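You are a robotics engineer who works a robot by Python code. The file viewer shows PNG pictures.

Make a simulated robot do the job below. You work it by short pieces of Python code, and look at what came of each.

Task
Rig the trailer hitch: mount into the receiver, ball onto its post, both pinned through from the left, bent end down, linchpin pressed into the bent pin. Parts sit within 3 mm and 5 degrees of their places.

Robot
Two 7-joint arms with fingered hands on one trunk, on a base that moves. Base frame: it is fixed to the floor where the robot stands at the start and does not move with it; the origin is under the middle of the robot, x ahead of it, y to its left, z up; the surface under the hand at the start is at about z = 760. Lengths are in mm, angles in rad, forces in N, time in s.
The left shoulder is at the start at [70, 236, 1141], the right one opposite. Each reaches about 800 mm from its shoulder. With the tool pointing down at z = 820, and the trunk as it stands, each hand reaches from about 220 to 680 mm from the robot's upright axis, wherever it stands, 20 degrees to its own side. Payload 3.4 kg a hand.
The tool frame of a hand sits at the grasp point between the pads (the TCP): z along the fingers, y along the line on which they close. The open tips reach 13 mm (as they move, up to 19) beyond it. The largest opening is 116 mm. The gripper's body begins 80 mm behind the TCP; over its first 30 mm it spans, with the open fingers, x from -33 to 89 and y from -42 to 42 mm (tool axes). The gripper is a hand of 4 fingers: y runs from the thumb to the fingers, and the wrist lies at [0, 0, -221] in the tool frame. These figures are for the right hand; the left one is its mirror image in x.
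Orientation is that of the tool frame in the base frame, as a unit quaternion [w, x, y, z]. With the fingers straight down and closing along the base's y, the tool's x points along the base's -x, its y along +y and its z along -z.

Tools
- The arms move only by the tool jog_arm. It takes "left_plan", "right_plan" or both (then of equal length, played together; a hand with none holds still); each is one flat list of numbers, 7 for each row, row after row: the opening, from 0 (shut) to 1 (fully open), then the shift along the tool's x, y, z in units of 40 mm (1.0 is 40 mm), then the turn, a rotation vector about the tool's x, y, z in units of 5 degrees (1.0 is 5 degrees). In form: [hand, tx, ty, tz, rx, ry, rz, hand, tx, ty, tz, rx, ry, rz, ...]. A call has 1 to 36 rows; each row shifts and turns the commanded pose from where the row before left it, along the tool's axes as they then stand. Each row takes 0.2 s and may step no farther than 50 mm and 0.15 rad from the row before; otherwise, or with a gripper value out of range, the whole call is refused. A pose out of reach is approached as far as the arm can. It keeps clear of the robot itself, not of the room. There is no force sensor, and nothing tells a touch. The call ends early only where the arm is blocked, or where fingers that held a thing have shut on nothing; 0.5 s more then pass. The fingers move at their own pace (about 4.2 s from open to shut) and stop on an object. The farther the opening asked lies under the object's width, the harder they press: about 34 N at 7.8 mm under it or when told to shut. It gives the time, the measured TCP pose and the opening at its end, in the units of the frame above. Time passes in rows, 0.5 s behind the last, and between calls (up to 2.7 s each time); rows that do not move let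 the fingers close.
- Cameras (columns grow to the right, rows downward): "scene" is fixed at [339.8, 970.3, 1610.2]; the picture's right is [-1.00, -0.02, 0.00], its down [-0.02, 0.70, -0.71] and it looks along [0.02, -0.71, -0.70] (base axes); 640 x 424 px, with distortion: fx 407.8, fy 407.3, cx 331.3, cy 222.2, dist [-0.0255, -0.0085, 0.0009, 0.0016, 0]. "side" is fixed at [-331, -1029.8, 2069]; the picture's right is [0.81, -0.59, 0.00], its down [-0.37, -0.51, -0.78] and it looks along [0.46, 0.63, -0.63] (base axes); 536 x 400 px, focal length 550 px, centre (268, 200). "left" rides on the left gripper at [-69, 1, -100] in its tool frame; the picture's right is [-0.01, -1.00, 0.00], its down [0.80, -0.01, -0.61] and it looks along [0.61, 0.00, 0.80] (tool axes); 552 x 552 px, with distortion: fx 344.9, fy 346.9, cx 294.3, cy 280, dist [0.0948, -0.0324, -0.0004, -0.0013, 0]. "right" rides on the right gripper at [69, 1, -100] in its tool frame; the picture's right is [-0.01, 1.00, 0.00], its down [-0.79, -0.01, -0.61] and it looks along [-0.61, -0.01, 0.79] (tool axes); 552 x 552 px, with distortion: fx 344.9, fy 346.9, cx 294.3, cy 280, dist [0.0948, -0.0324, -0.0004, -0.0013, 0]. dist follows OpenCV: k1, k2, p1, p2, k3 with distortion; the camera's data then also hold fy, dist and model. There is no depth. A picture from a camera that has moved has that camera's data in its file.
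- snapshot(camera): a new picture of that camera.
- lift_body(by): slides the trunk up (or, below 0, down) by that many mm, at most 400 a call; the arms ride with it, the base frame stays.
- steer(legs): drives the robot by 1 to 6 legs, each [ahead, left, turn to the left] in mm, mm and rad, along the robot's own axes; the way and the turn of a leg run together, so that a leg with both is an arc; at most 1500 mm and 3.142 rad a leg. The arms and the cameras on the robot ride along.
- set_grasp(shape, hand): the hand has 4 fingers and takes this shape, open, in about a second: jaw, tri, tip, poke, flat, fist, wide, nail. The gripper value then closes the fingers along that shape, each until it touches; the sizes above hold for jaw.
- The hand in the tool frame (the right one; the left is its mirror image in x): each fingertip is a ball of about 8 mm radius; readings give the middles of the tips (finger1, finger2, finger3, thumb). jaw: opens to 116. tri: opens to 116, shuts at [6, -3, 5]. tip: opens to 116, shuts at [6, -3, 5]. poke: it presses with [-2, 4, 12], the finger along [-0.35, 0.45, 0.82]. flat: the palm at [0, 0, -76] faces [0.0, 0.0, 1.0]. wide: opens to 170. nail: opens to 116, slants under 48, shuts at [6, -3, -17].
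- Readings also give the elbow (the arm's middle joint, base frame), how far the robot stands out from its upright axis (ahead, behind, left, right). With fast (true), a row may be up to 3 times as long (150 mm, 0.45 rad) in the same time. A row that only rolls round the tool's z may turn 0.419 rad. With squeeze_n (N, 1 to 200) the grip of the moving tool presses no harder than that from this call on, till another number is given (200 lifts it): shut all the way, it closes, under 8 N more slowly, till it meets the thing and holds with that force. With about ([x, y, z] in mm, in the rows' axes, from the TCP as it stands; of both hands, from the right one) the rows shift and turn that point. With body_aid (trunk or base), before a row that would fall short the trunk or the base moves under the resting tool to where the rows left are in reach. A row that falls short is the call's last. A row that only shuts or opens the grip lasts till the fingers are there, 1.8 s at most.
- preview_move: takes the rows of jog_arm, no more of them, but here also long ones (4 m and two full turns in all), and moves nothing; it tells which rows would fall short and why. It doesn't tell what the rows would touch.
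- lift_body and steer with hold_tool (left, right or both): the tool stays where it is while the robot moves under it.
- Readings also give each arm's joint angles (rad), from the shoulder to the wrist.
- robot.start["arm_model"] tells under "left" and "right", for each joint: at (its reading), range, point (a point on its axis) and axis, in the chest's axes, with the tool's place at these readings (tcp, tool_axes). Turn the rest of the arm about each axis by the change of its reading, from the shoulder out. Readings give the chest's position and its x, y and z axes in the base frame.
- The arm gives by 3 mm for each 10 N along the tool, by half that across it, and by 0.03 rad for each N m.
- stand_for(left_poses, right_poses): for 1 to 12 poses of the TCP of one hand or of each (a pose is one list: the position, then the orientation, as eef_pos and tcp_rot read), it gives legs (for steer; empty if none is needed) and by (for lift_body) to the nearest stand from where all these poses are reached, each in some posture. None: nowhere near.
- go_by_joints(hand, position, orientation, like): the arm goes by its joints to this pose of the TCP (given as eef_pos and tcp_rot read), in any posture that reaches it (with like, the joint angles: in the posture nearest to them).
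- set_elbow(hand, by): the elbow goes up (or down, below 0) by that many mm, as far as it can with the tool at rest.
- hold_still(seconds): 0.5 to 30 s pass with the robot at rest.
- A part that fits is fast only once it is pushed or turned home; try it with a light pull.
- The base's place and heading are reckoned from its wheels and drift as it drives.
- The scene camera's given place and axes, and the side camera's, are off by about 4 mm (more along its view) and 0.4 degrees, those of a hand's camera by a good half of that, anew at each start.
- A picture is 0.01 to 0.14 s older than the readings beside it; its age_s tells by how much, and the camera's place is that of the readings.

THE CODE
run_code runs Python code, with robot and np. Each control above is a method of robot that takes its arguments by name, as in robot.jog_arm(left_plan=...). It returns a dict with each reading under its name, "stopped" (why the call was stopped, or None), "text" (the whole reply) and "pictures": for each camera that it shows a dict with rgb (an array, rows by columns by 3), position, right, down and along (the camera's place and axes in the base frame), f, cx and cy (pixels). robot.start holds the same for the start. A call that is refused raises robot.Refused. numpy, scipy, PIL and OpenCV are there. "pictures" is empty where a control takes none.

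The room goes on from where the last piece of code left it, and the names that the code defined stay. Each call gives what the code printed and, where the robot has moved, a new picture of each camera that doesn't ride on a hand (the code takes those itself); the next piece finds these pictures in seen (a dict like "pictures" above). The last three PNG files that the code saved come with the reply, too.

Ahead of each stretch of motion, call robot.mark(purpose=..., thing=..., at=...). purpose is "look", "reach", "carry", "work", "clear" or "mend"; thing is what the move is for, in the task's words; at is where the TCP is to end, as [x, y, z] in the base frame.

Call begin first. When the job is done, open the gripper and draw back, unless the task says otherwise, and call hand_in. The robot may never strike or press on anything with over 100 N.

Request:
begin()

```text
The code runs in /workdir/runs/start0.
time: 0.0
left_eef_pos: [547.9, 193.8, 1117.4]
left_tcp_rot: [-0.001, 0.0, 1.0, 0.0]
left_gripper_width: 115.8
left_shape: jaw
left_fingertips: [[-18.9, 65.5, 5.8], [18.7, 66.1, 5.1], [18.8, -66.1, 5.0], [-18.9, -66.1, 5.1]]
left_joint angles: [1.813, 0.504, -1.297, 1.15, -1.529, 2.012, -0.885]
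left_elbow: [313.3, 344.1, 1211.8]
right_eef_pos: [512.0, -185.8, 1135.5]
right_tcp_rot: [-0.001, 0.0, 1.0, 0.001]
right_gripper_width: 116.1
right_shape: jaw
right_fingertips: [[19.4, 66.5, 5.0], [-18.4, 66.1, 4.9], [-19.3, -65.4, 5.2], [19.2, -66.1, 4.3]]
right_joint angles: [1.894, 0.585, -1.354, 1.323, -1.391, 2.012, 2.379]
right_elbow: [297.7, -363.5, 1223.3]
trunk travel left (down, up): [-648.0, 292.0]
robot x, y, heading: [0.8, -0.2, -0.003]
stands out: [643.0, 263.0, 417.0, 435.0]
chest position: [4.2, -1.2, 1141.2]
chest axes: [[1.0, 0.0, -0.0034], [0.0, 1.0, 0.0], [0.0034, 0.0, 1.0]]
at 0 s; pictures: scene, side
```

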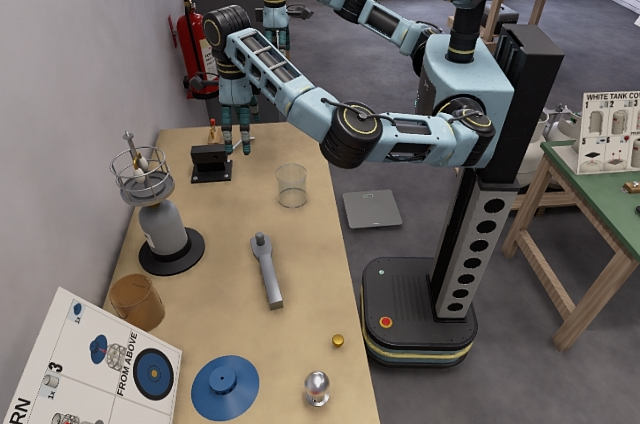

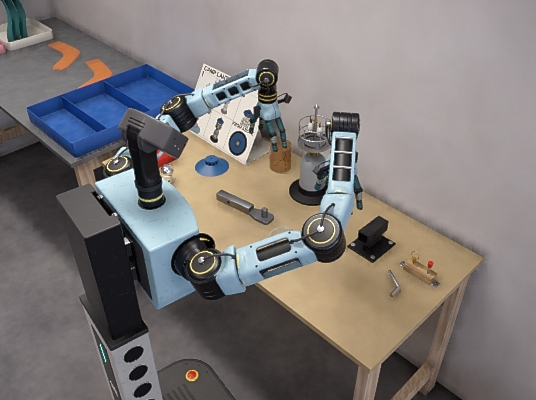

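```python
from PIL import Image
import cv2, json
print(robot.start.keys())
P={}
for c in ['scene','side','left','right']:
    r=robot.snapshot(camera=c)
    P[c]=r['pictures'][c]
    print(c,{k:v for k,v in P[c].items() if k!='rgb'})
def save(img,name,box=None,s=2):
    im=Image.fromarray(img)
    if box: im=im.crop(box)
    im=im.resize((int(im.width*s),int(im.height*s)),Image.BICUBIC)
    im.save(name)
save(P['left']['rgb'],'left.png')
save(P['right']['rgb'],'right.png')
save(P['side']['rgb'],'side.png',(330,190,470,320),8)
print(robot.start['arm_model'])
```

```text
dict_keys(['stopped', 'text', 'time', 'left_eef_pos', 'left_tcp_rot', 'left_gripper_width', 'left_shape', 'left_fingertips', 'left_joint angles', 'left_elbow', 'right_eef_pos', 'right_tcp_rot', 'right_gripper_width', 'right_shape', 'right_fingertips', 'right_joint angles', 'right_elbow', 'trunk travel left (down, up)', 'robot x, y, heading', 'stands out', 'chest position', 'chest axes', 'pictures', 'arm_model'])
scene {'position': array([ 339.8,  970.3, 1610.2]), 'right': array([-0.9997, -0.0226,  0.    ]), 'down': array([-0.0158,  0.6994, -0.7145]), 'along': array([ 0.0162, -0.7143, -0.6996]), 'f': 407.8, 'cx': 331.3, 'cy': 222.2, 'fy': 407.3, 'dist': array([-0.0255, -0.0085,  0.0009,  0.0016,  0.    ]), 'model': 'radial', 'age_s': 0.1}
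side {'position': array([ -331. , -1029.8,  2069. ]), 'right': array([ 0.8086, -0.5883,  0.    ]), 'down': array([-0.369 , -0.5071, -0.7789]), 'along': array([ 0.4583,  0.6298, -0.6271]), 'f': 549.5, 'cx': 268.0, 'cy': 200.0, 'age_s': 0.044}
left {'position': array([ 618.2,  193.1, 1216.6]), 'right': array([ 1.08e-02, -1.00e+00, -1.00e-04]), 'down': array([-0.7937, -0.0086,  0.6083]), 'along': array([-0.6083, -0.0064, -0.7937]), 'f': 344.9, 'cx': 294.3, 'cy': 280.0, 'fy': 346.9, 'dist': array([ 0.0948, -0.0324, -0.0004, -0.0013,  0.    ]), 'model': 'radial', 'age_s': 0.048}
right {'position': array([ 443.8, -186.5, 1236.4]), 'right': array([7.6e-03, 1.0e+00, 8.0e-04]), 'down': array([ 0.7952, -0.0066,  0.6063]), 'along': array([ 0.6063, -0.004 , -0.7952]), 'f': 344.9, 'cx': 294.3, 'cy': 280.0, 'fy': 346.9, 'dist': array([ 0.0948, -0.0324, -0.0004, -0.0013,  0.    ]), 'model': 'radial', 'age_s': 0.052}
{'left': {'at': [1.81375, 0.50457, -1.29608, 1.15087, -1.52926, 2.01236, -0.88575], 'range': [[-1.15192, 2.96706], [-0.40143, 2.56563], [-2.56563, 2.56563], [0.03491, 2.51327], [-2.86234, 2.86234], [-2.00713, 2.00713], [-3.00197, 3.00197]], 'point': [[66.1, 169.2, 0.3], [66.1, 236.1, 0.3], [135.8, 275.8, 17.8], [309.4, 344.2, 69.5], [394.9, 311.1, 112.5], [538.9, 193.0, 201.4], [539.2, 193.0, 146.4]], 'axis': [[0.0, -1.0, 0.0], [-0.2439, 0.0, 0.9698], [-0.849, -0.4834, -0.2135], [0.3619, -0.2375, -0.9015], [-0.6977, 0.5723, -0.4309], [0.6327, 0.7744, 0.0039], [-0.0055, -0.0006, 1.0]], 'slides': [False, False, False, False, False, False, False], 'tcp': [540.1, 193.1, -20.0], 'tool_axes': [[-1.0, 0.0001, -0.0055], [0.0, 1.0, 0.0006], [0.0055, 0.0006, -1.0]]}, 'right': {'at': [1.89298, 0.58399, -1.35368, 1.32244, -1.39033, 2.01167, 2.37958], 'range': [[-1.15192, 2.96706], [-0.40143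, 2.56563], [-2.56563, 2.56563], [0.03491, 2.51327], [-2.86234, 2.86234], [-2.00713, 2.00713], [-3.00197, 3.00197]], 'point': [[66.1, -169.2, 0.3], [66.1, -236.1, 0.3], [131.0, -281.3, 22.2], [295.0, -363.5, 84.1], [374.2, -321.0, 130.6], [502.6, -186.0, 219.4], [502.9, -186.0, 164.4]], 'axis': [[0.0, -1.0, 0.0], [0.3198, 0.0, -0.9475], [0.7905, -0.5513, 0.2668], [-0.4248, -0.1796, 0.8873], [0.622, 0.6542, 0.4302], [-0.7234, 0.6905, -0.0041], [0.0057, 0.0, -1.0]], 'slides': [False, False, False, False, False, False, False], 'tcp': [503.9, -186.0, -2.0], 'tool_axes': [[-1.0, 0.0, -0.0057], [0.0, 1.0, 0.0], [0.0057, 0.0, -1.0]]}}
at 0 s; pictures: left.png, right.png, side.png
```

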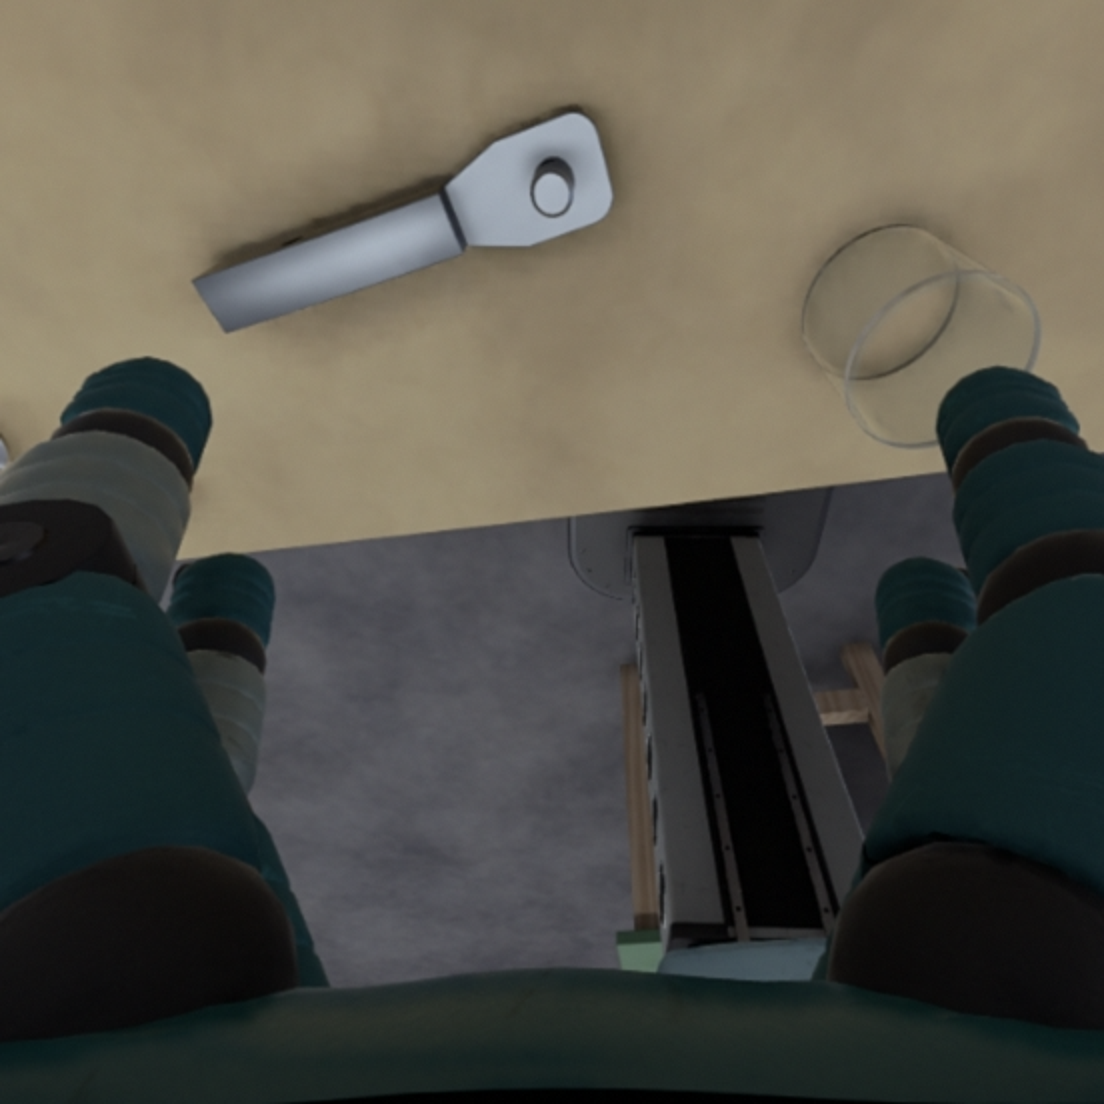

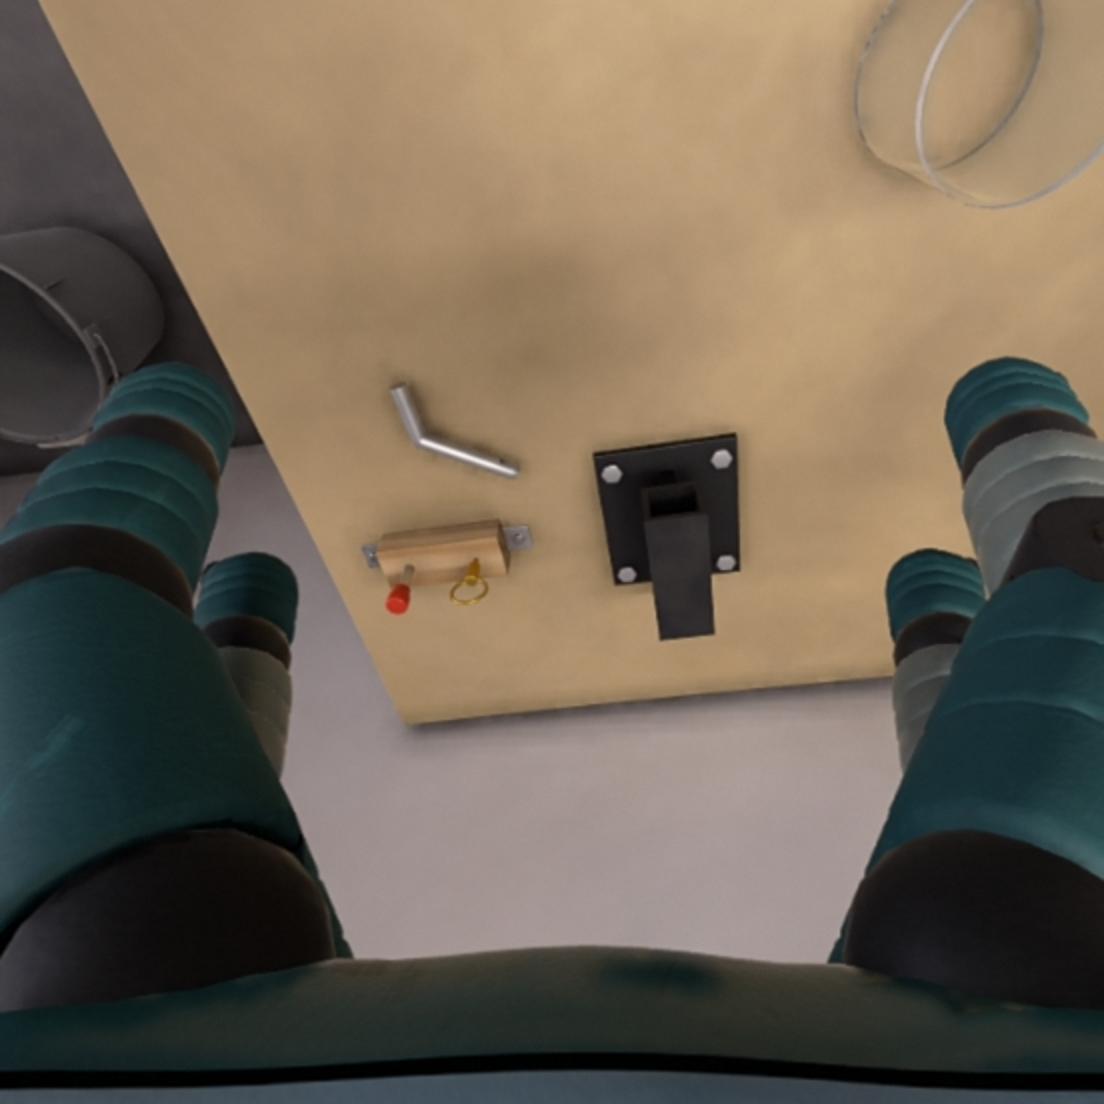

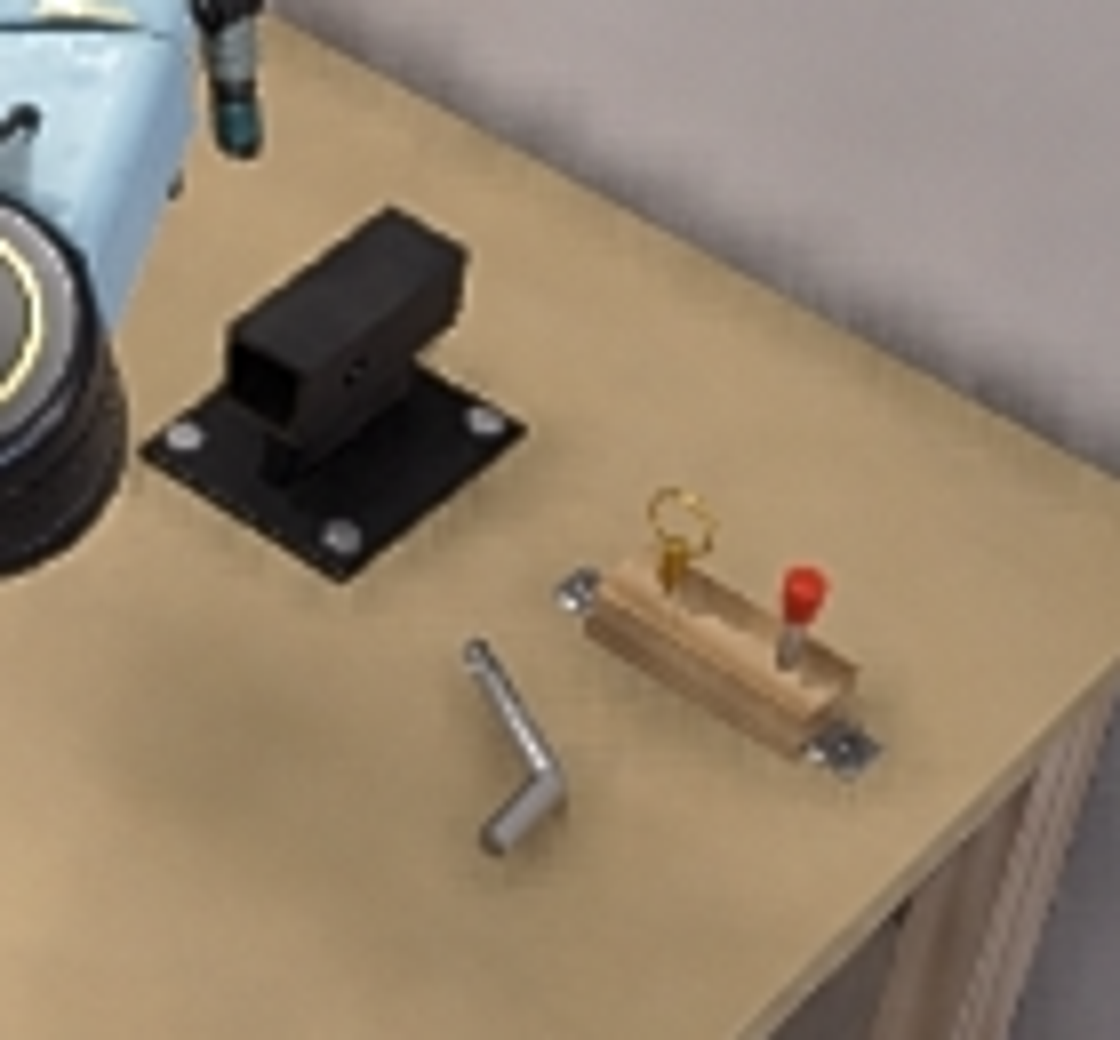

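```python
save(P['scene']['rgb'],'a.png',(230,215,370,424),6)
save(P['right']['rgb'],'b.png',(170,180,390,330),6)
save(P['scene']['rgb'],'c.png',(175,105,325,215),8)
```

```text
at 0 s; pictures: a.png, b.png, c.png
```

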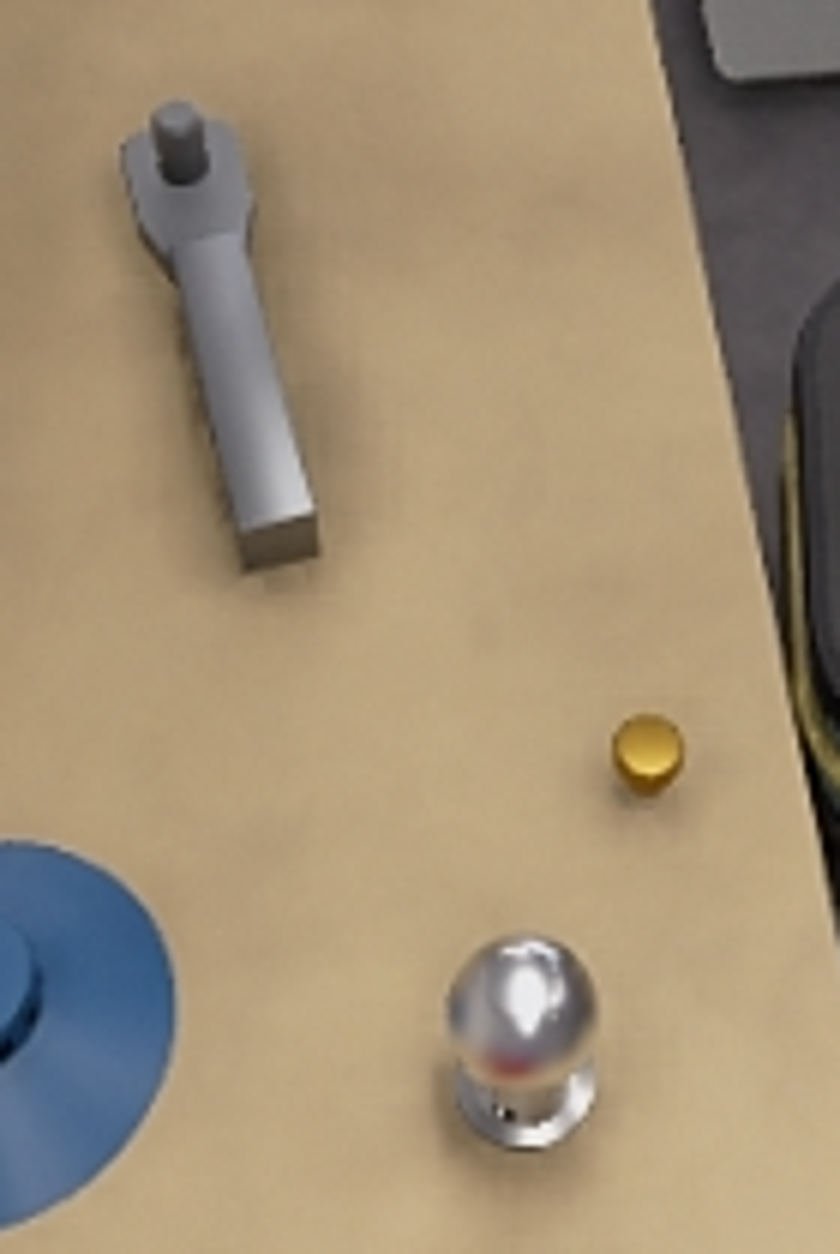

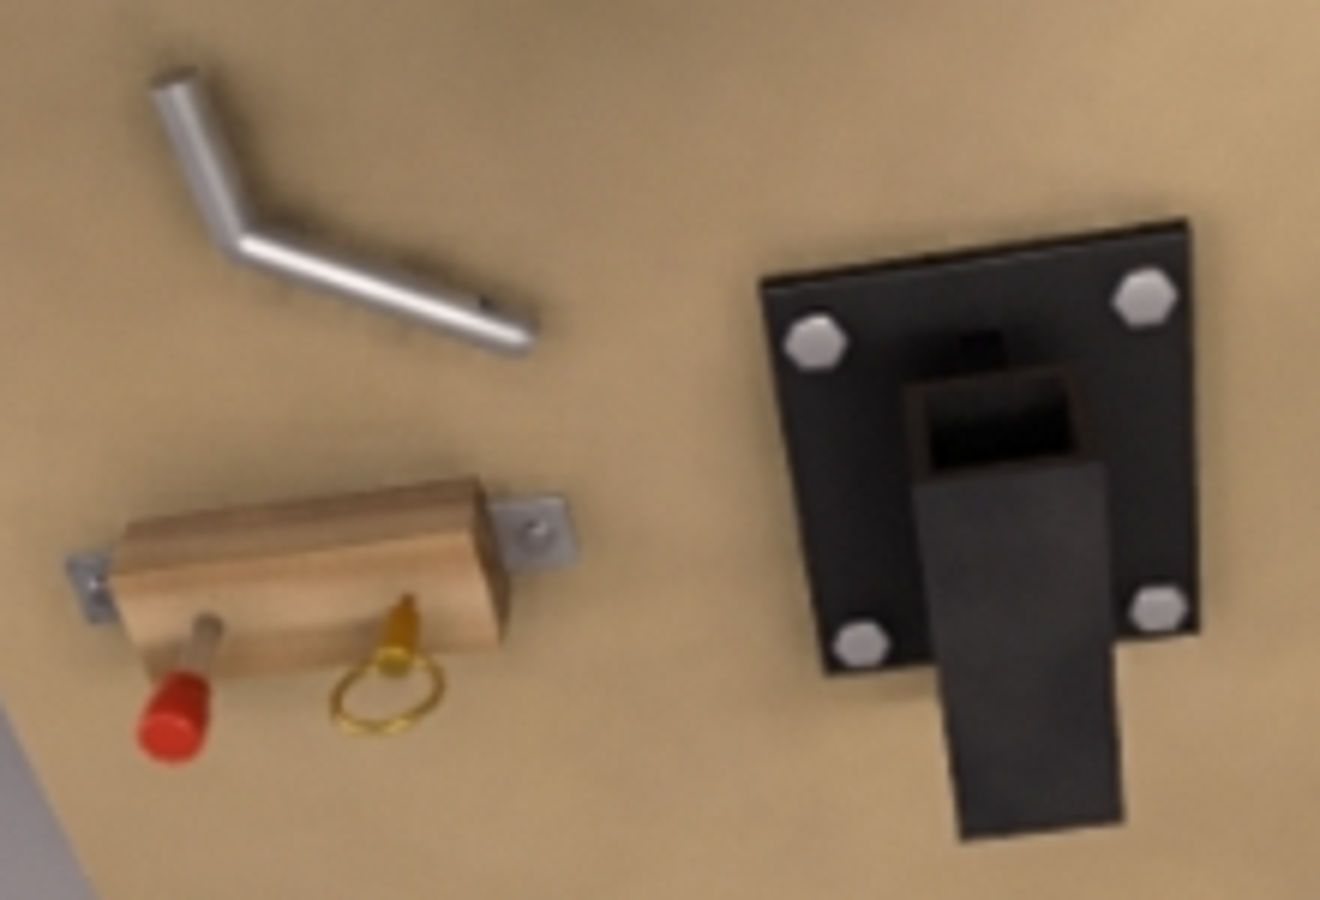

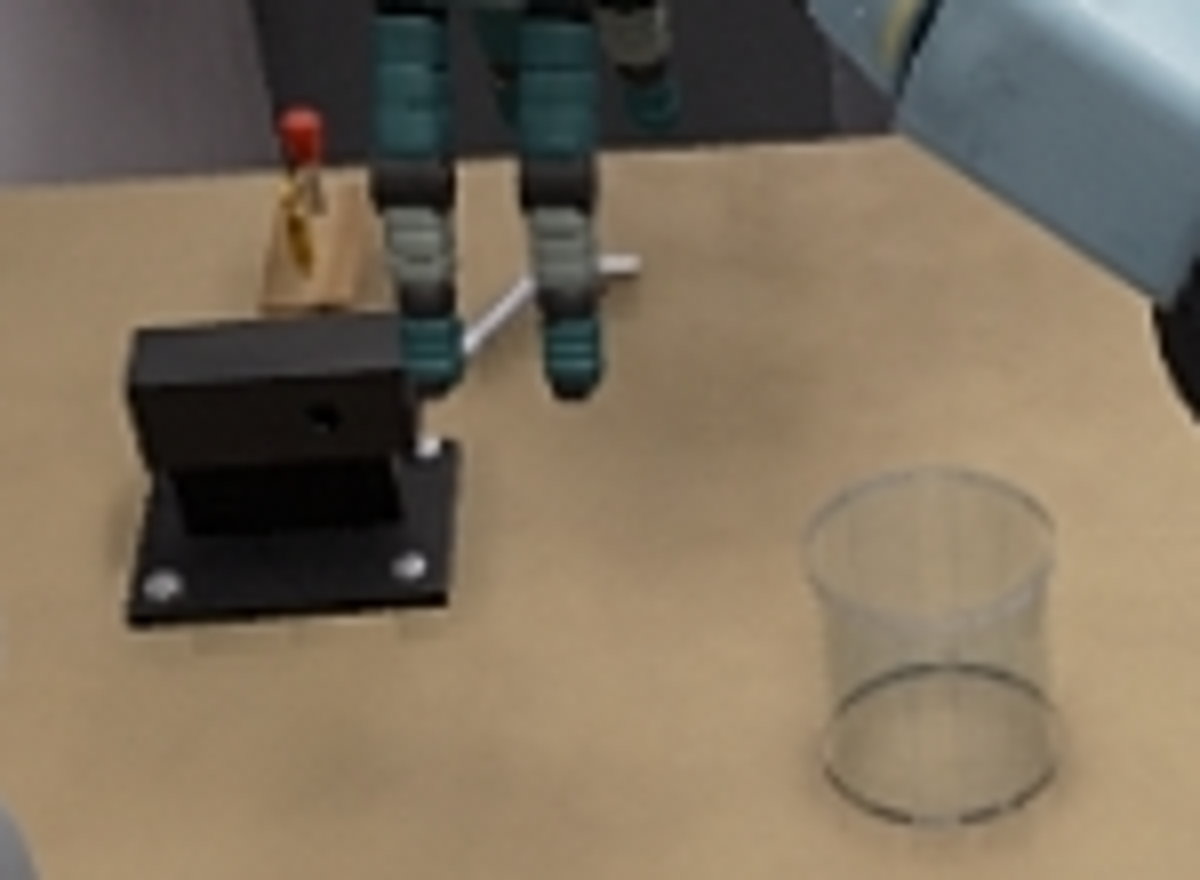

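```python
from scipy.spatial.transform import Rotation as Rot
from scipy.optimize import least_squares
np.set_printoptions(precision=2,suppress=True,linewidth=160)
def camK(p):
    return np.array([[p['f'],0,p['cx']],[0,p.get('fy',p['f']),p['cy']],[0,0,1.]]), np.array(p.get('dist',np.zeros(5)),float)
def camR(p):
    R=np.array([p['right'],p['down'],p['along']],float).T
    u,s,vt=np.linalg.svd(R); return u@vt
def ray(p,uv):
    K,d=camK(p)
    n=cv2.undistortPointsIter(np.array(uv,float).reshape(1,1,2),K,d,None,None,(3,50,1e-9)).ravel()
    v=camR(p)@np.array([n[0],n[1],1.]); return np.array(p['position'],float),v/np.linalg.norm(v)
def proj(p,X):
    K,d=camK(p); X=np.array(X,float).reshape(-1,3)
    Xc=(X-p['position'])@camR(p)
    uv,_=cv2.projectPoints(Xc,np.zeros(3),np.zeros(3),K,d); return uv.reshape(-1,2)
def onz(p,uv,z):
    o,v=ray(p,uv); return o+v*(z-o[2])/v[2]
def tri(obs):
    A=np.zeros((3,3));b=np.zeros(3)
    for p,uv in obs:
        o,v=ray(p,uv);M=np.eye(3)-np.outer(v,v);A+=M;b+=M@o
    X=np.linalg.solve(A,b)
    return X,[np.round(proj(p,X)[0]-uv,1) for p,uv in obs]
def c2p(xy,box,s): return np.array([box[0]+xy[0]/s-0.5,box[1]+xy[1]/s-0.5])
P0=dict(P)
fb=lambda x,y:c2p((x,y),(170,180),6)
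fc=lambda x,y:c2p((x,y),(175,105),8)
fs=lambda x,y:c2p((x,y),(330,190),8)
fa=lambda x,y:c2p((x,y),(230,215),6)
fl=lambda x,y:c2p((x,y),(0,0),2)
R_,S_,C_,L_=P['right'],P['side'],P['scene'],P['left']
print('bolt near left',tri([(R_,fb(1145,297)),(S_,fs(184,436)),(C_,fc(409,566))]))
print('bolt near right',tri([(R_,fb(816,343)),(S_,fs(341,535)),(C_,fc(428,445))]))
print('bolt far right',tri([(R_,fb(862,644)),(S_,fs(485,418))]))
print('bolt far left',tri([(R_,fb(1158,609)),(C_,fc(163,583))]))
print('top far left',tri([(R_,fb(1124,822)),(S_,fs(391,205)),(C_,fc(128,383))]))
print('top far right',tri([(R_,fb(959,841)),(S_,fs(470,252)),(C_,fc(137,329))]))
print('top near left',tri([(R_,fb(1104,462)),(S_,fs(226,328)),(C_,fc(408,369))]))
print('top near right',tri([(R_,fb(914,482)),(S_,fs(303,378))]))
print('red top',tri([(R_,fb(170,738)),(S_,fs(806,581)),(C_,fc(300,119))]))
print('red base',tri([(R_,fb(209,625)),(S_,fs(787,663)),(C_,fc(316,208))]))
print('gold base',tri([(R_,fb(408,598)),(S_,fs(672,588)),(C_,fc(306,275))]))
print('bent end',tri([(R_,fb(173,82)),(S_,fs(492,840)),(C_,fc(640,265))]))
print('bent tip',tri([(R_,fb(535,342)),(S_,fs(473,645))]))
print('bent knee',tri([(R_,fb(240,243)),(S_,fs(552,785))]))
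print('mount end top corners',tri([(L_,fl(193,282)),(C_,fa(239,529))]),tri([(L_,fl(226,332)),(C_,fa(316,511))]))
print('post top',tri([(L_,fl(551,193)),(C_,fa(177,118))]))
print('ball base',onz(C_,fa(525,1090),763))
print('gold knob',onz(C_,fa(648,780),760))
print('glass',onz(C_,fc(941,743),760),onz(L_,fl(880,302),760), tri([(L_,fl(943,358)),(C_,fc(931,545))]))
print('lantern',onz(C_,(171,250),765))
for uv in [(160,130),(287,122),(380,420),(110,290)]: print(onz(C_,uv,760))
save(P['side']['rgb'],'a.png',(120,90,360,240),5)
save(P['left']['rgb'],'b.png',(85,40,325,180),6)
save(P['scene']['rgb'],'c.png',(295,362,340,415),20)
```

```text
bolt near left (array([707.8 , -91.16, 775.52]), [array([-2.2,  4.6]), array([-0.3, -0.6]), array([2. , 1.2])])
bolt near right (array([ 718.36, -174.45,  776.64]), [array([-2.3,  3.8]), array([-0.5, -0.6]), array([1.5, 1.2])])
bolt far right (array([ 822.31, -156.41,  765.88]), [array([-0.2,  2.1]), array([-0.8,  0.7])])
bolt far left (array([805.9 , -74.62, 778.12]), [array([-0.5,  4.6]), array([2.1, 1.3])])
top far left (array([808.84, -98.38, 859.24]), [array([-2.4,  4.3]), array([-0.4, -0.6]), array([1.7, 1.7])])
top far right (array([ 816.4 , -138.67,  857.49]), [array([-2.,  4.]), array([-0.2, -0.6]), array([1.8, 1.7])])
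top near left (array([ 699.85, -113.44,  858.38]), [array([-2.5,  3.6]), array([-0.3, -0.8]), array([1.5, 1.2])])
top near right (array([ 707.26, -151.4 ,  849.76]), [array([-0.3,  1.5]), array([-0.5,  0.4])])
red top (array([ 800.61, -340.52,  835.62]), [array([-2. ,  4.8]), array([-0.1, -0.5]), array([1.7, 1.8])])
red base (array([ 801.8 , -340.58,  788.56]), [array([-1.9,  4.9]), array([-0.2, -0.5]), array([1.9, 1.8])])
gold base (array([ 793.98, -285.18,  788.64]), [array([-1.8,  5.5]), array([-0.5, -0.1]), array([1.8, 1.6])])
bent end (array([ 651.23, -326.79,  770.86]), [array([-2. ,  4.4]), array([-0.5, -0.4]), array([1.4, 1.1])])
bent tip (array([ 723.69, -245.53,  761.74]), [array([-0.6,  2.3]), array([-0.9,  0.6])])
bent knee (array([ 694.24, -317.82,  761.81]), [array([-0.5,  2. ]), array([-0.8,  0.5])])
mount end top corners (array([496.53, 417.08, 799.39]), [array([-1.8, -2.7]), array([ 1.2, -0.4])]) (array([467.98, 407.88, 799.04]), [array([-1.1, -1.6]), array([ 0.8, -0.3])])
post top (array([549.65, 212.74, 820.08]), [array([-1. , -2.5]), array([ 0.8, -0.3])])
ball base [377.62 622.   763.  ]
gold knob [336.4  501.42 760.  ]
glass [486.6   -7.96 760.  ] [476.6    6.71 760.  ] (array([482.32,  12.4 , 872.48]), [array([1. , 1.7]), array([-0.5,  0.5])])
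lantern [803.31 227.91 765.  ]
[1042.86 -400.02  760.  ]
[ 549.52 -466.62  760.  ]
[249.62 665.74 760.  ]
[923.28 364.07 760.  ]
at 0 s; pictures: a.png, b.png, c.png
```

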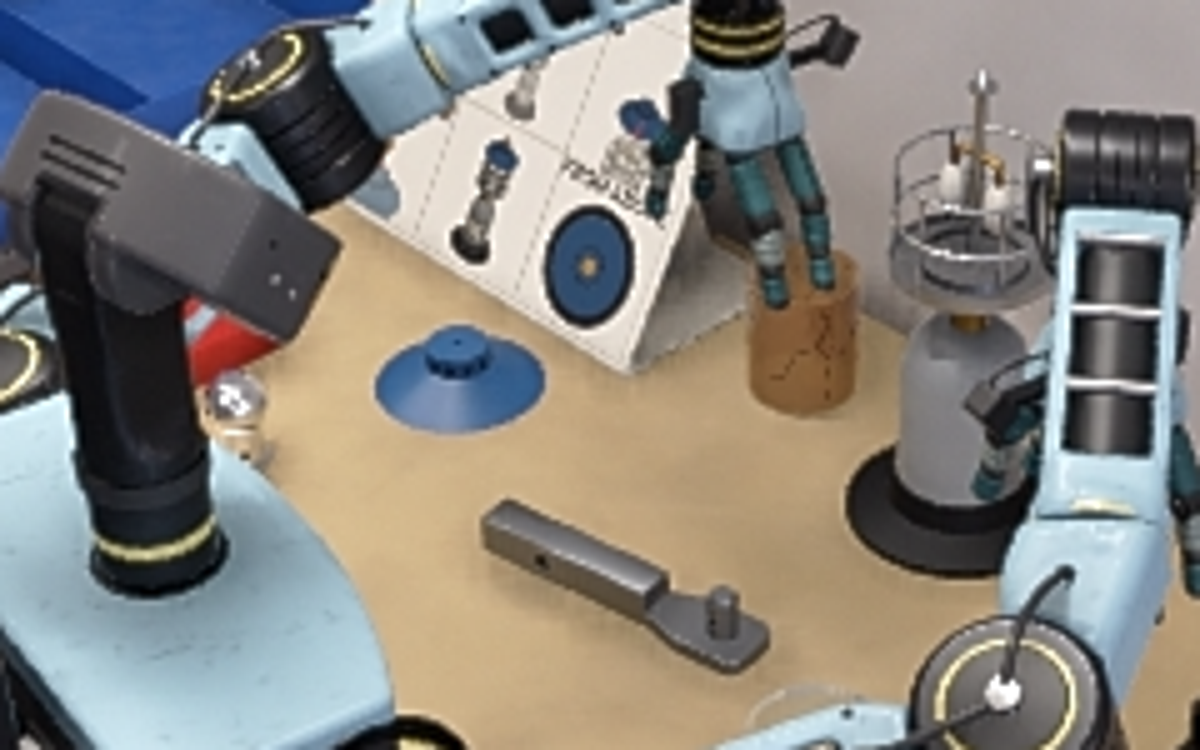

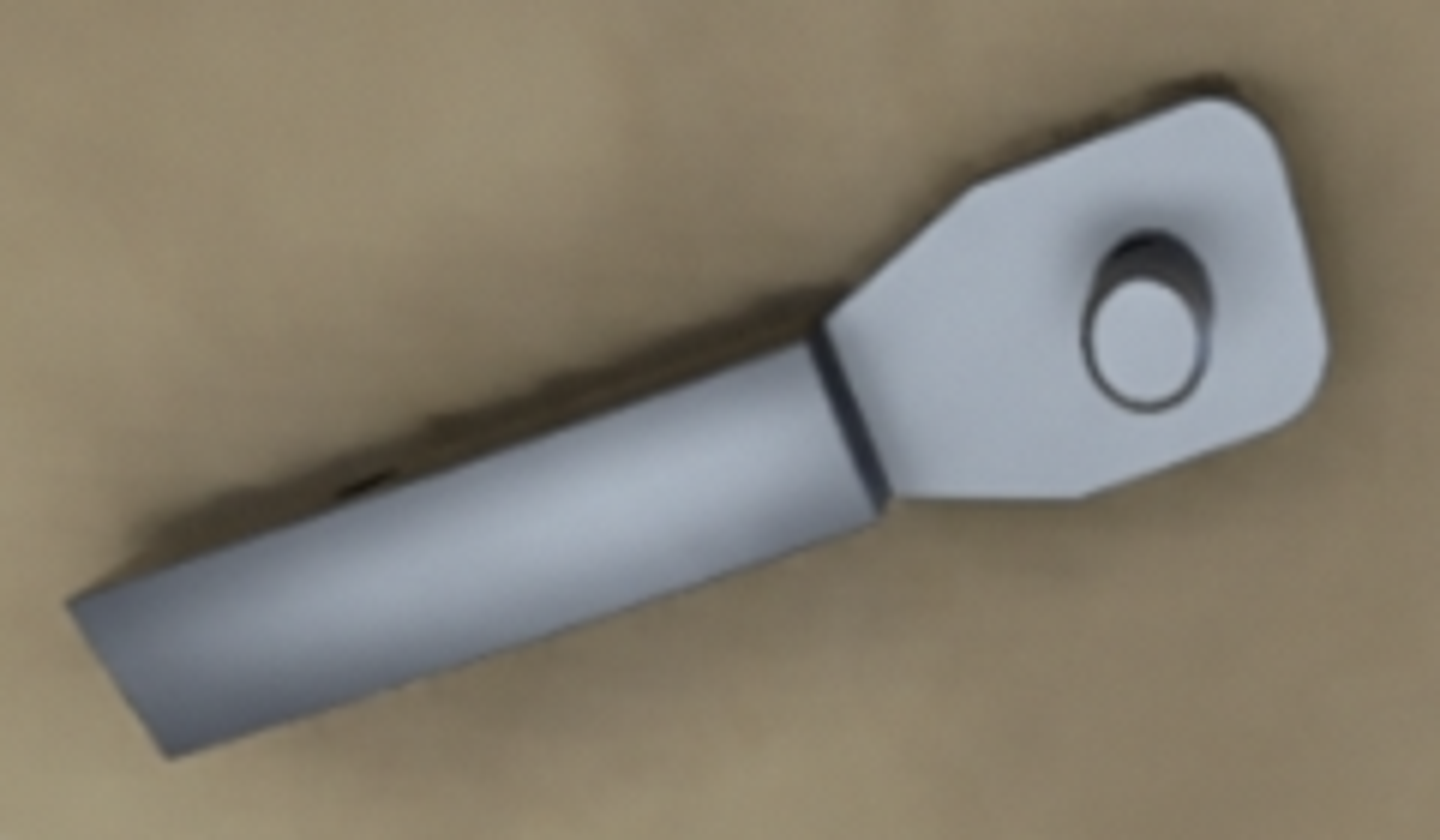

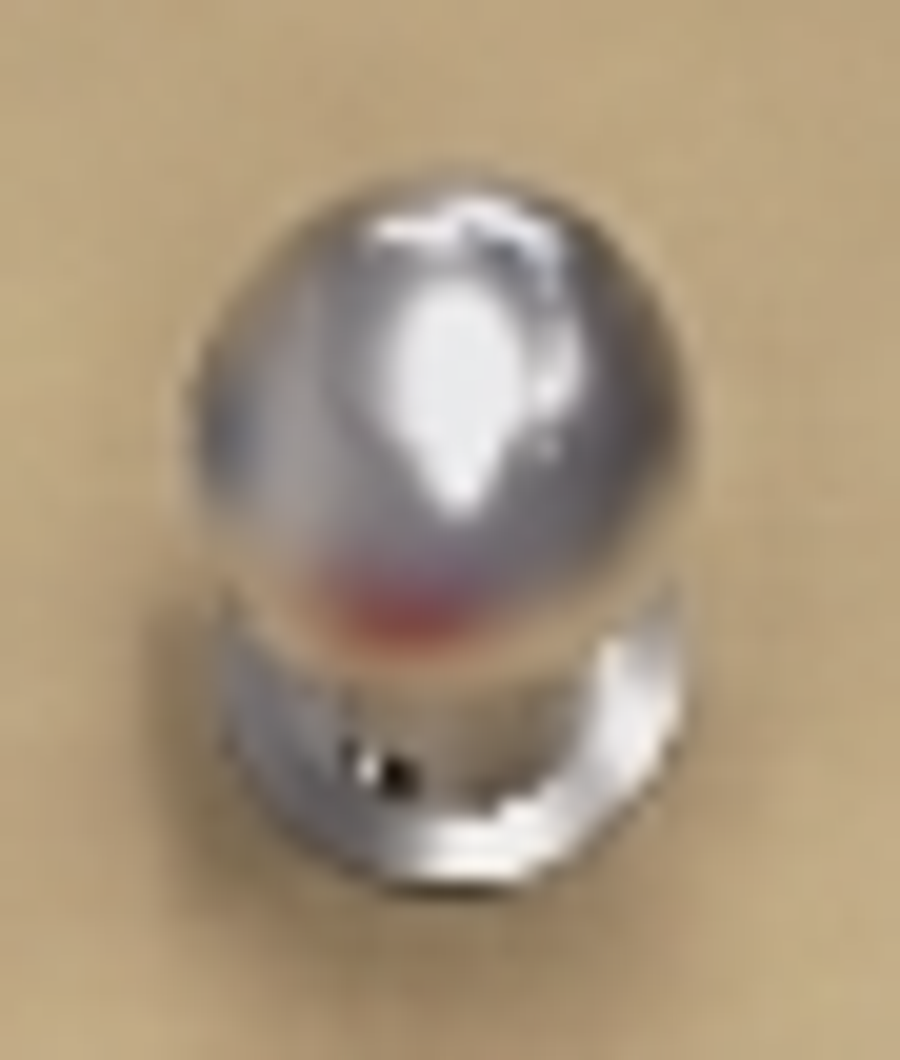

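```python
save(P['side']['rgb'],'a.png',(0,100,536,400),3)
save(P['scene']['rgb'],'b.png',(280,0,640,424),3)
print('edge',[onz(L_,fl(*uv),760) for uv in [(190,560),(560,517),(940,473)]])
print('edge right end',[onz(R_,fl(*uv),760) for uv in [(42,5),(220,355),(408,724),(890,676)]])
print('side corners',[onz(S_,uv,760) for uv in [(374,363),(484,258),(260,291)]])
print('base',[onz(C_,uv,250) for uv in [(362,275),(366,325),(385,342),(465,340),(478,315),(380,257)]])
AM=robot.start['arm_model']
def fk(h,q,full=False):
    m=AM[h]; R=np.eye(3); t=np.zeros(3); pts=[]
    for i in range(7):
        p=np.array(m['point'][i]); a=np.array(m['axis'][i]); a=a/np.linalg.norm(a)
        pts.append(R@p+t)
        Ri=cv2.Rodrigues(a*(q[i]-m['at'][i]))[0]
        t=R@(p-Ri@p)+t; R=R@Ri
    T=np.array(m['tool_axes']).T
    out=(R@np.array(m['tcp'])+t, R@T)
    return out+(np.array(pts),) if full else out
for h in ['left','right']:
    p=np.array(AM[h]['point']); print(np.linalg.norm(p[3]-p[1]),np.linalg.norm(p[5]-p[3]))
    print(fk(h,np.zeros(7),True))
print([m for m in dir(robot) if not m.startswith('_')])
```

```text
edge [array([265.69, 512.96, 760.  ]), array([311.82, 213.38, 760.  ]), array([353.22, -71.1 , 760.  ])]
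edge right end [array([ 445.41, -468.8 ,  760.  ]), array([ 627.17, -442.5 ,  760.  ]), array([1018.06, -379.81,  760.  ]), array([949.76, 103.23, 760.  ])]
side corners [array([ 439.  , -471.67,  760.  ]), array([1029.37, -393.09,  760.  ]), array([336.21, -70.  , 760.  ])]
base [array([ 234.88, -103.4 ,  250.  ]), array([227.18, 136.4 , 250.  ]), array([160.15, 206.15, 250.  ]), array([-135.75,  192.1 ,  250.  ]), array([-208.79,   83.25,  250.  ]), array([ 152.87, -205.06,  250.  ])]
275.08024283833976 304.84307438418216
(array([  68.84,  236.06, -798.17]), array([[ 0.,  1.,  0.],
       [ 1., -0., -0.],
       [-0.,  0., -1.]]), array([[  66.1 ,  169.2 ,    0.3 ],
       [  66.1 ,  236.1 ,    0.3 ],
       [  66.35,  236.11,  -81.8 ],
       [  95.69,  236.12, -273.18],
       [  67.36,  236.08, -370.41],
       [  68.09,  236.06, -576.77],
       [  68.26,  236.07, -631.77]]))
275.04256034294036 304.8115811448115
(array([  68.81, -236.06, -798.1 ]), array([[-0.,  1.,  0.],
       [ 1.,  0.,  0.],
       [ 0.,  0., -1.]]), array([[  66.1 , -169.2 ,    0.3 ],
       [  66.1 , -236.1 ,    0.3 ],
       [  66.37, -236.04,  -81.76],
       [  95.68, -236.06, -273.14],
       [  67.4 , -236.04, -370.31],
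       [  68.08, -236.01, -576.7 ],
       [  68.27, -236.01, -631.7 ]]))
['Refused', 'start']
at 0 s; pictures: a.png, b.png
```

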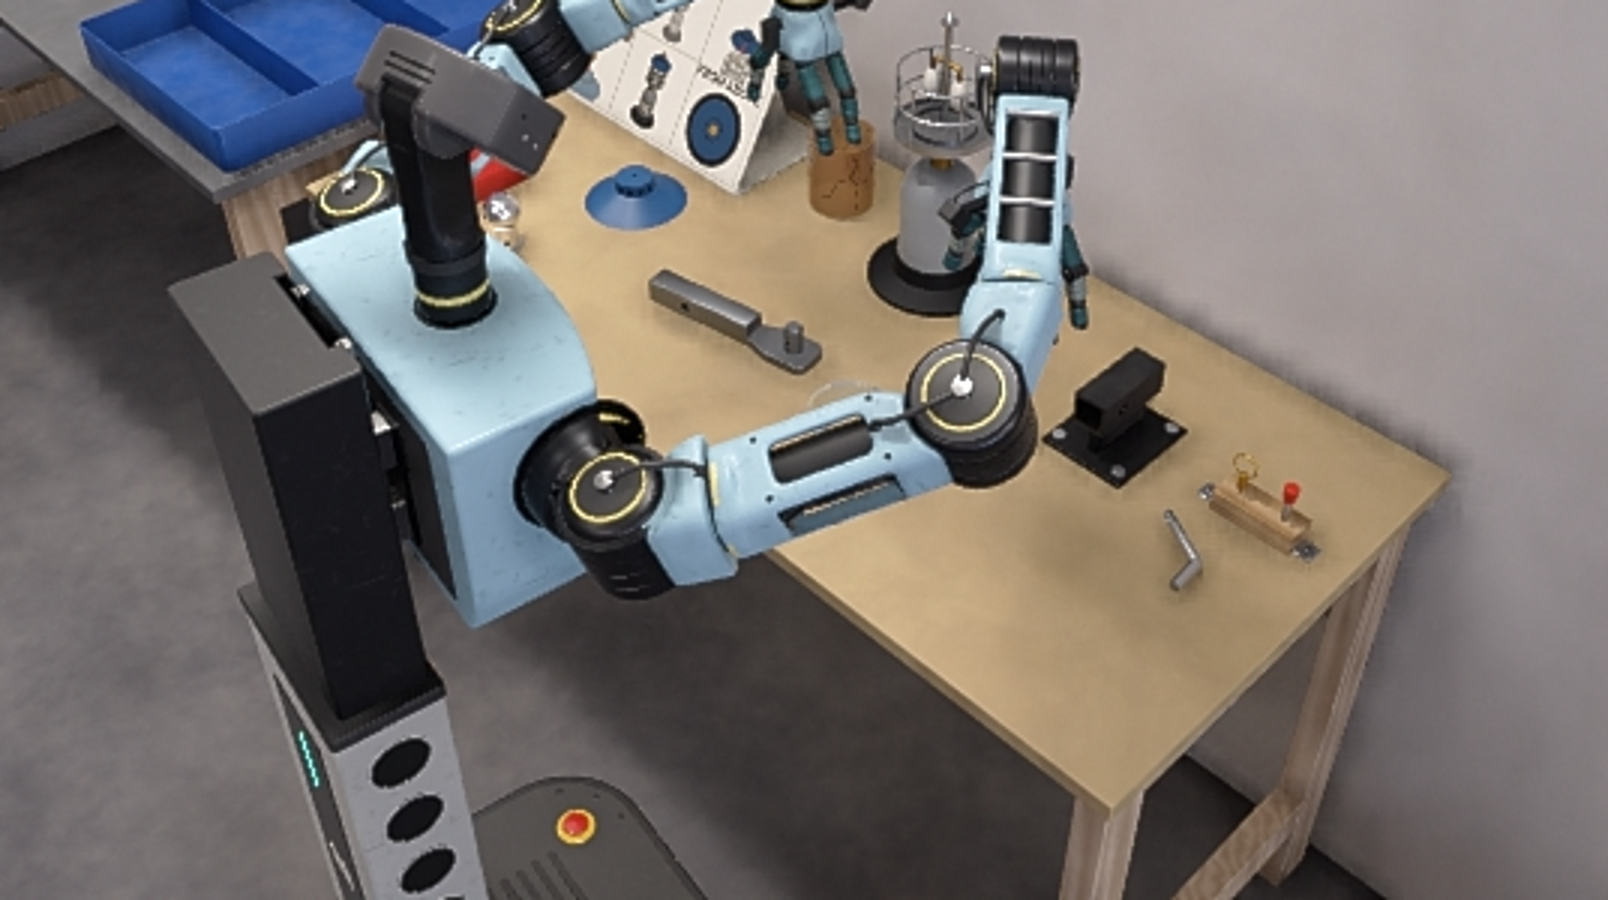

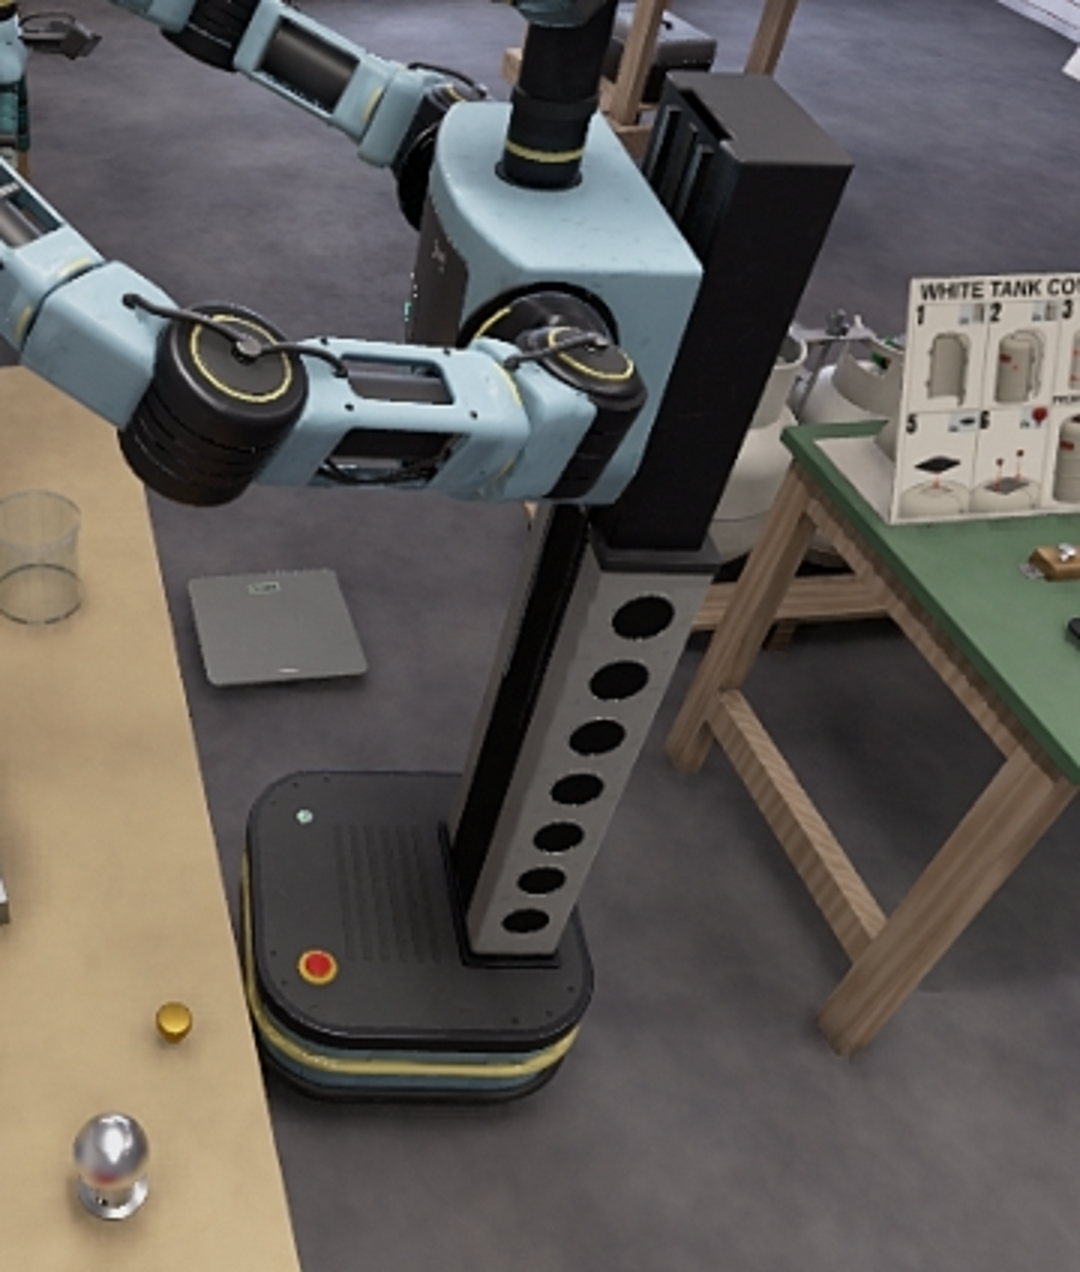

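```python
f3=lambda x,y:c2p((x,y),(0,100),3)
print('lantern top',tri([(S_,f3(948,16)),(C_,(125,131))]))
print('board top near corner',tri([(S_,(258,84)),(C_,(59,287))]))
print('board top far',[onz(S_,(203,64),z) for z in (1000,1050)])
print('board bottom',onz(S_,f3(738,192),760),onz(C_,(182,350),760))
print('ball centre',tri([(S_,f3(501,211)),(C_,c2p((442,432),(295,362),20))]))
o,v=ray(S_,f3(470,627)); print('chest bottom',o+v*(-150-o[1])/v[1])
def Rz(a): a=np.radians(a); return np.array([[np.cos(a),-np.sin(a),0],[np.sin(a),np.cos(a),0],[0,0,1]])
def hv(a): return Rz(a)[:,0]
def unit(v): v=np.array(v,float); return v/np.linalg.norm(v)
def rot(axis,deg): return Rot.from_rotvec(unit(axis)*np.radians(deg)).as_matrix()
Z=np.array([0,0,1.])
def toolR(h,head,tilt=0):
    # head: heading the hand camera looks toward; tilt: fingers lean toward that heading
    f=hv(head); t=np.radians(tilt)
    z=-Z*np.cos(t)+f*np.sin(t); c=f*np.cos(t)+Z*np.sin(t)
    x=c if h=='left' else -c
    return np.array([x,np.cross(z,x),z]).T
def quat(R):
    q=Rot.from_matrix(R).as_quat(); return [float(q[3]),float(q[0]),float(q[1]),float(q[2])]
def q2R(q): return Rot.from_quat([q[1],q[2],q[3],q[0]]).as_matrix()
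def ik(h,p,R,base,zc=1141,q0=None):
    B=Rz(base[2]); pc=B.T@(np.array(p)-[base[0],base[1],zc])-[4,0,0]; Rc=B.T@R
    rg=np.array(AM[h]['range']); mid=rg.mean(1); half=(rg[:,1]-rg[:,0])/2
    best=None
    for s in ([q0] if q0 is not None else [[1.3,0.5,-1.3,1.2,-1.3,1.5,a] for a in (-2,0,2)]):
        def f(q):
            a,b=fk(h,q); return np.r_[a-pc,200*Rot.from_matrix(b@Rc.T).as_rotvec(),1.0*((q-mid)/half)**3]
        r=least_squares(f,np.clip(s,rg[:,0]+1e-3,rg[:,1]-1e-3),bounds=(rg[:,0],rg[:,1]),max_nfev=60)
        if best is None or r.cost<best.cost: best=r
    q=best.x; el=B@(fk(h,q,True)[2][3]+[4,0,0])+[base[0],base[1],zc]
    return round(float(np.linalg.norm(best.fun[:6])),1),q,round(float(np.min(half-abs(q-mid))),2),el.round()
B1=(110,130,15);B2=(230,-100,0)
print('mount pick',ik('right',[521,297,778],toolR('right',109),B1))
print('mount above',ik('right',[521,297,950],toolR('right',109),B1))
print('ball pick',ik('left',[378,622,825],toolR('left',246),B1))
print('ball above',ik('left',[378,622,1000],toolR('left',246),B1))
for n,h,p,R in [('mount start','right',[570,-153,834],toolR('right',8.5)),('mount end','right',[667,-139,834],toolR('right',8.5)),
 ('ball place','left',[580,-152,900],toolR('left',-81.5)),('ball over','left',[580,-152,970],toolR('left',-81.5)),
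 ('bent pick','right',[688,-310,773],toolR('right',41)),('bent start','right',[725,-20,836],toolR('right',-109)),('bent end','right',[735,-80,836],toolR('right',-109)),
 ('handle','left',[725,-85,815],toolR('left',-81.5,45)),
 ('red pick','right',[801,-340,825],toolR('right',8.5,65)),('red start','right',[566,-60,850],toolR('right',-81.5,25)),('red end','right',[576,-125,850],toolR('right',-81.5,25)),
 ('red pick L','left',[801,-340,825],toolR('left',-20,65)),
 ('lin pick','right',[794,-285,805],toolR('right',98.5,0)),('lin place','right',[742,-168,852],toolR('right',98.5,0))]:
    print(n,ik(h,p,R,B2))
```

```text
lantern top (array([ 792.44,  230.27, 1143.31]), [array([ 1.1, -1.5]), array([2.7, 2. ])])
board top near corner (array([ 795.81,  583.73, 1071.42]), [array([ 0.3, -0.3]), array([1. , 0.5])])
board top far [array([ 786.23, 1000.46, 1000.  ]), array([ 733.97,  905.5 , 1050.  ])]
board bottom [692.   534.47 760.  ] [689.16 524.55 760.  ]
ball centre (array([376.85, 616.77, 813.39]), [array([ 0.1, -0. ]), array([0.3, 0.1])])
chest bottom [ -31.8  -150.   1011.07]
mount pick (0.0, array([ 1.35,  0.05, -1.75,  1.32, -1.74,  1.33,  1.24]), 0.45, array([ 493.,    3., 1076.]))
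mount above (0.0, array([ 1.81,  0.08, -1.76,  1.44, -1.3 ,  1.44,  1.25]), 0.48, array([ 496.,   -5., 1203.]))
ball pick (0.0, array([ 0.79,  1.51, -1.07,  1.95, -1.72,  1.33, -0.23]), 0.56, array([  84.,  649., 1122.]))
ball above (0.0, array([ 1.5 ,  1.53, -1.24,  1.97, -1.47,  1.81, -0.23]), 0.2, array([  83.,  649., 1148.]))
mount start (0.0, array([ 1.35,  0.55, -1.65,  2.1 , -1.83,  1.5 ,  2.99]), 0.01, array([ 541., -455., 1084.]))
mount end (0.0, array([ 1.49,  0.41, -1.74,  1.7 , -1.67,  1.38,  2.73]), 0.27, array([ 561., -419., 1116.]))
ball place (0.0, array([ 1.75,  0.14, -1.79,  1.81, -1.44,  1.35,  1.79]), 0.54, array([ 571.,  146., 1185.]))
ball over (0.0, array([ 1.95,  0.15, -1.75,  1.8 , -1.22,  1.38,  1.73]), 0.55, array([ 557.,  148., 1239.]))
bent pick (0.0, array([ 1.25,  0.86, -1.63,  1.74, -1.83,  1.32,  1.78]), 0.69, array([ 489., -526., 1078.]))
bent start (0.0, array([ 1.45, -0.12, -1.7 ,  0.98, -1.6 ,  1.41, -1.7 ]), 0.28, array([ 566., -275., 1107.]))
bent end (0.0, array([ 1.49,  0.09, -1.73,  1.18, -1.58,  1.38, -1.71]), 0.49, array([ 574., -332., 1114.]))
handle (0.0, array([ 0.96,  0.68, -1.29,  1.61, -1.53,  0.82,  0.81]), 0.9, array([ 493.,  287., 1016.]))
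red pick (0.0, array([-0.1 ,  0.09,  0.05,  1.93, -2.81,  0.72,  1.32]), 0.05, array([ 302., -361.,  867.]))
red start (0.0, array([ 1.65, -0.2 , -1.91,  1.53, -1.48,  1.65, -1.58]), 0.2, array([ 562., -254., 1154.]))
red end (0.0, array([ 1.74, -0.  , -1.99,  1.77, -1.47,  1.57, -1.58]), 0.4, array([ 572., -310., 1177.]))
red pick L (3.5, array([ 0.95, -0.4 , -1.57,  0.78, -0.2 , -0.86, -0.07]), 0.0, array([ 496.,    3., 1002.]))
lin pick (0.0, array([ 1.4 ,  0.53, -1.67,  1.19, -1.64,  1.34,  0.53]), 0.66, array([ 547., -449., 1097.]))
lin place (0.0, array([ 1.55,  0.37, -1.75,  1.41, -1.56,  1.38,  0.89]), 0.63, array([ 565., -410., 1130.]))
at 0 s; pictures: none, as the robot has not moved
```

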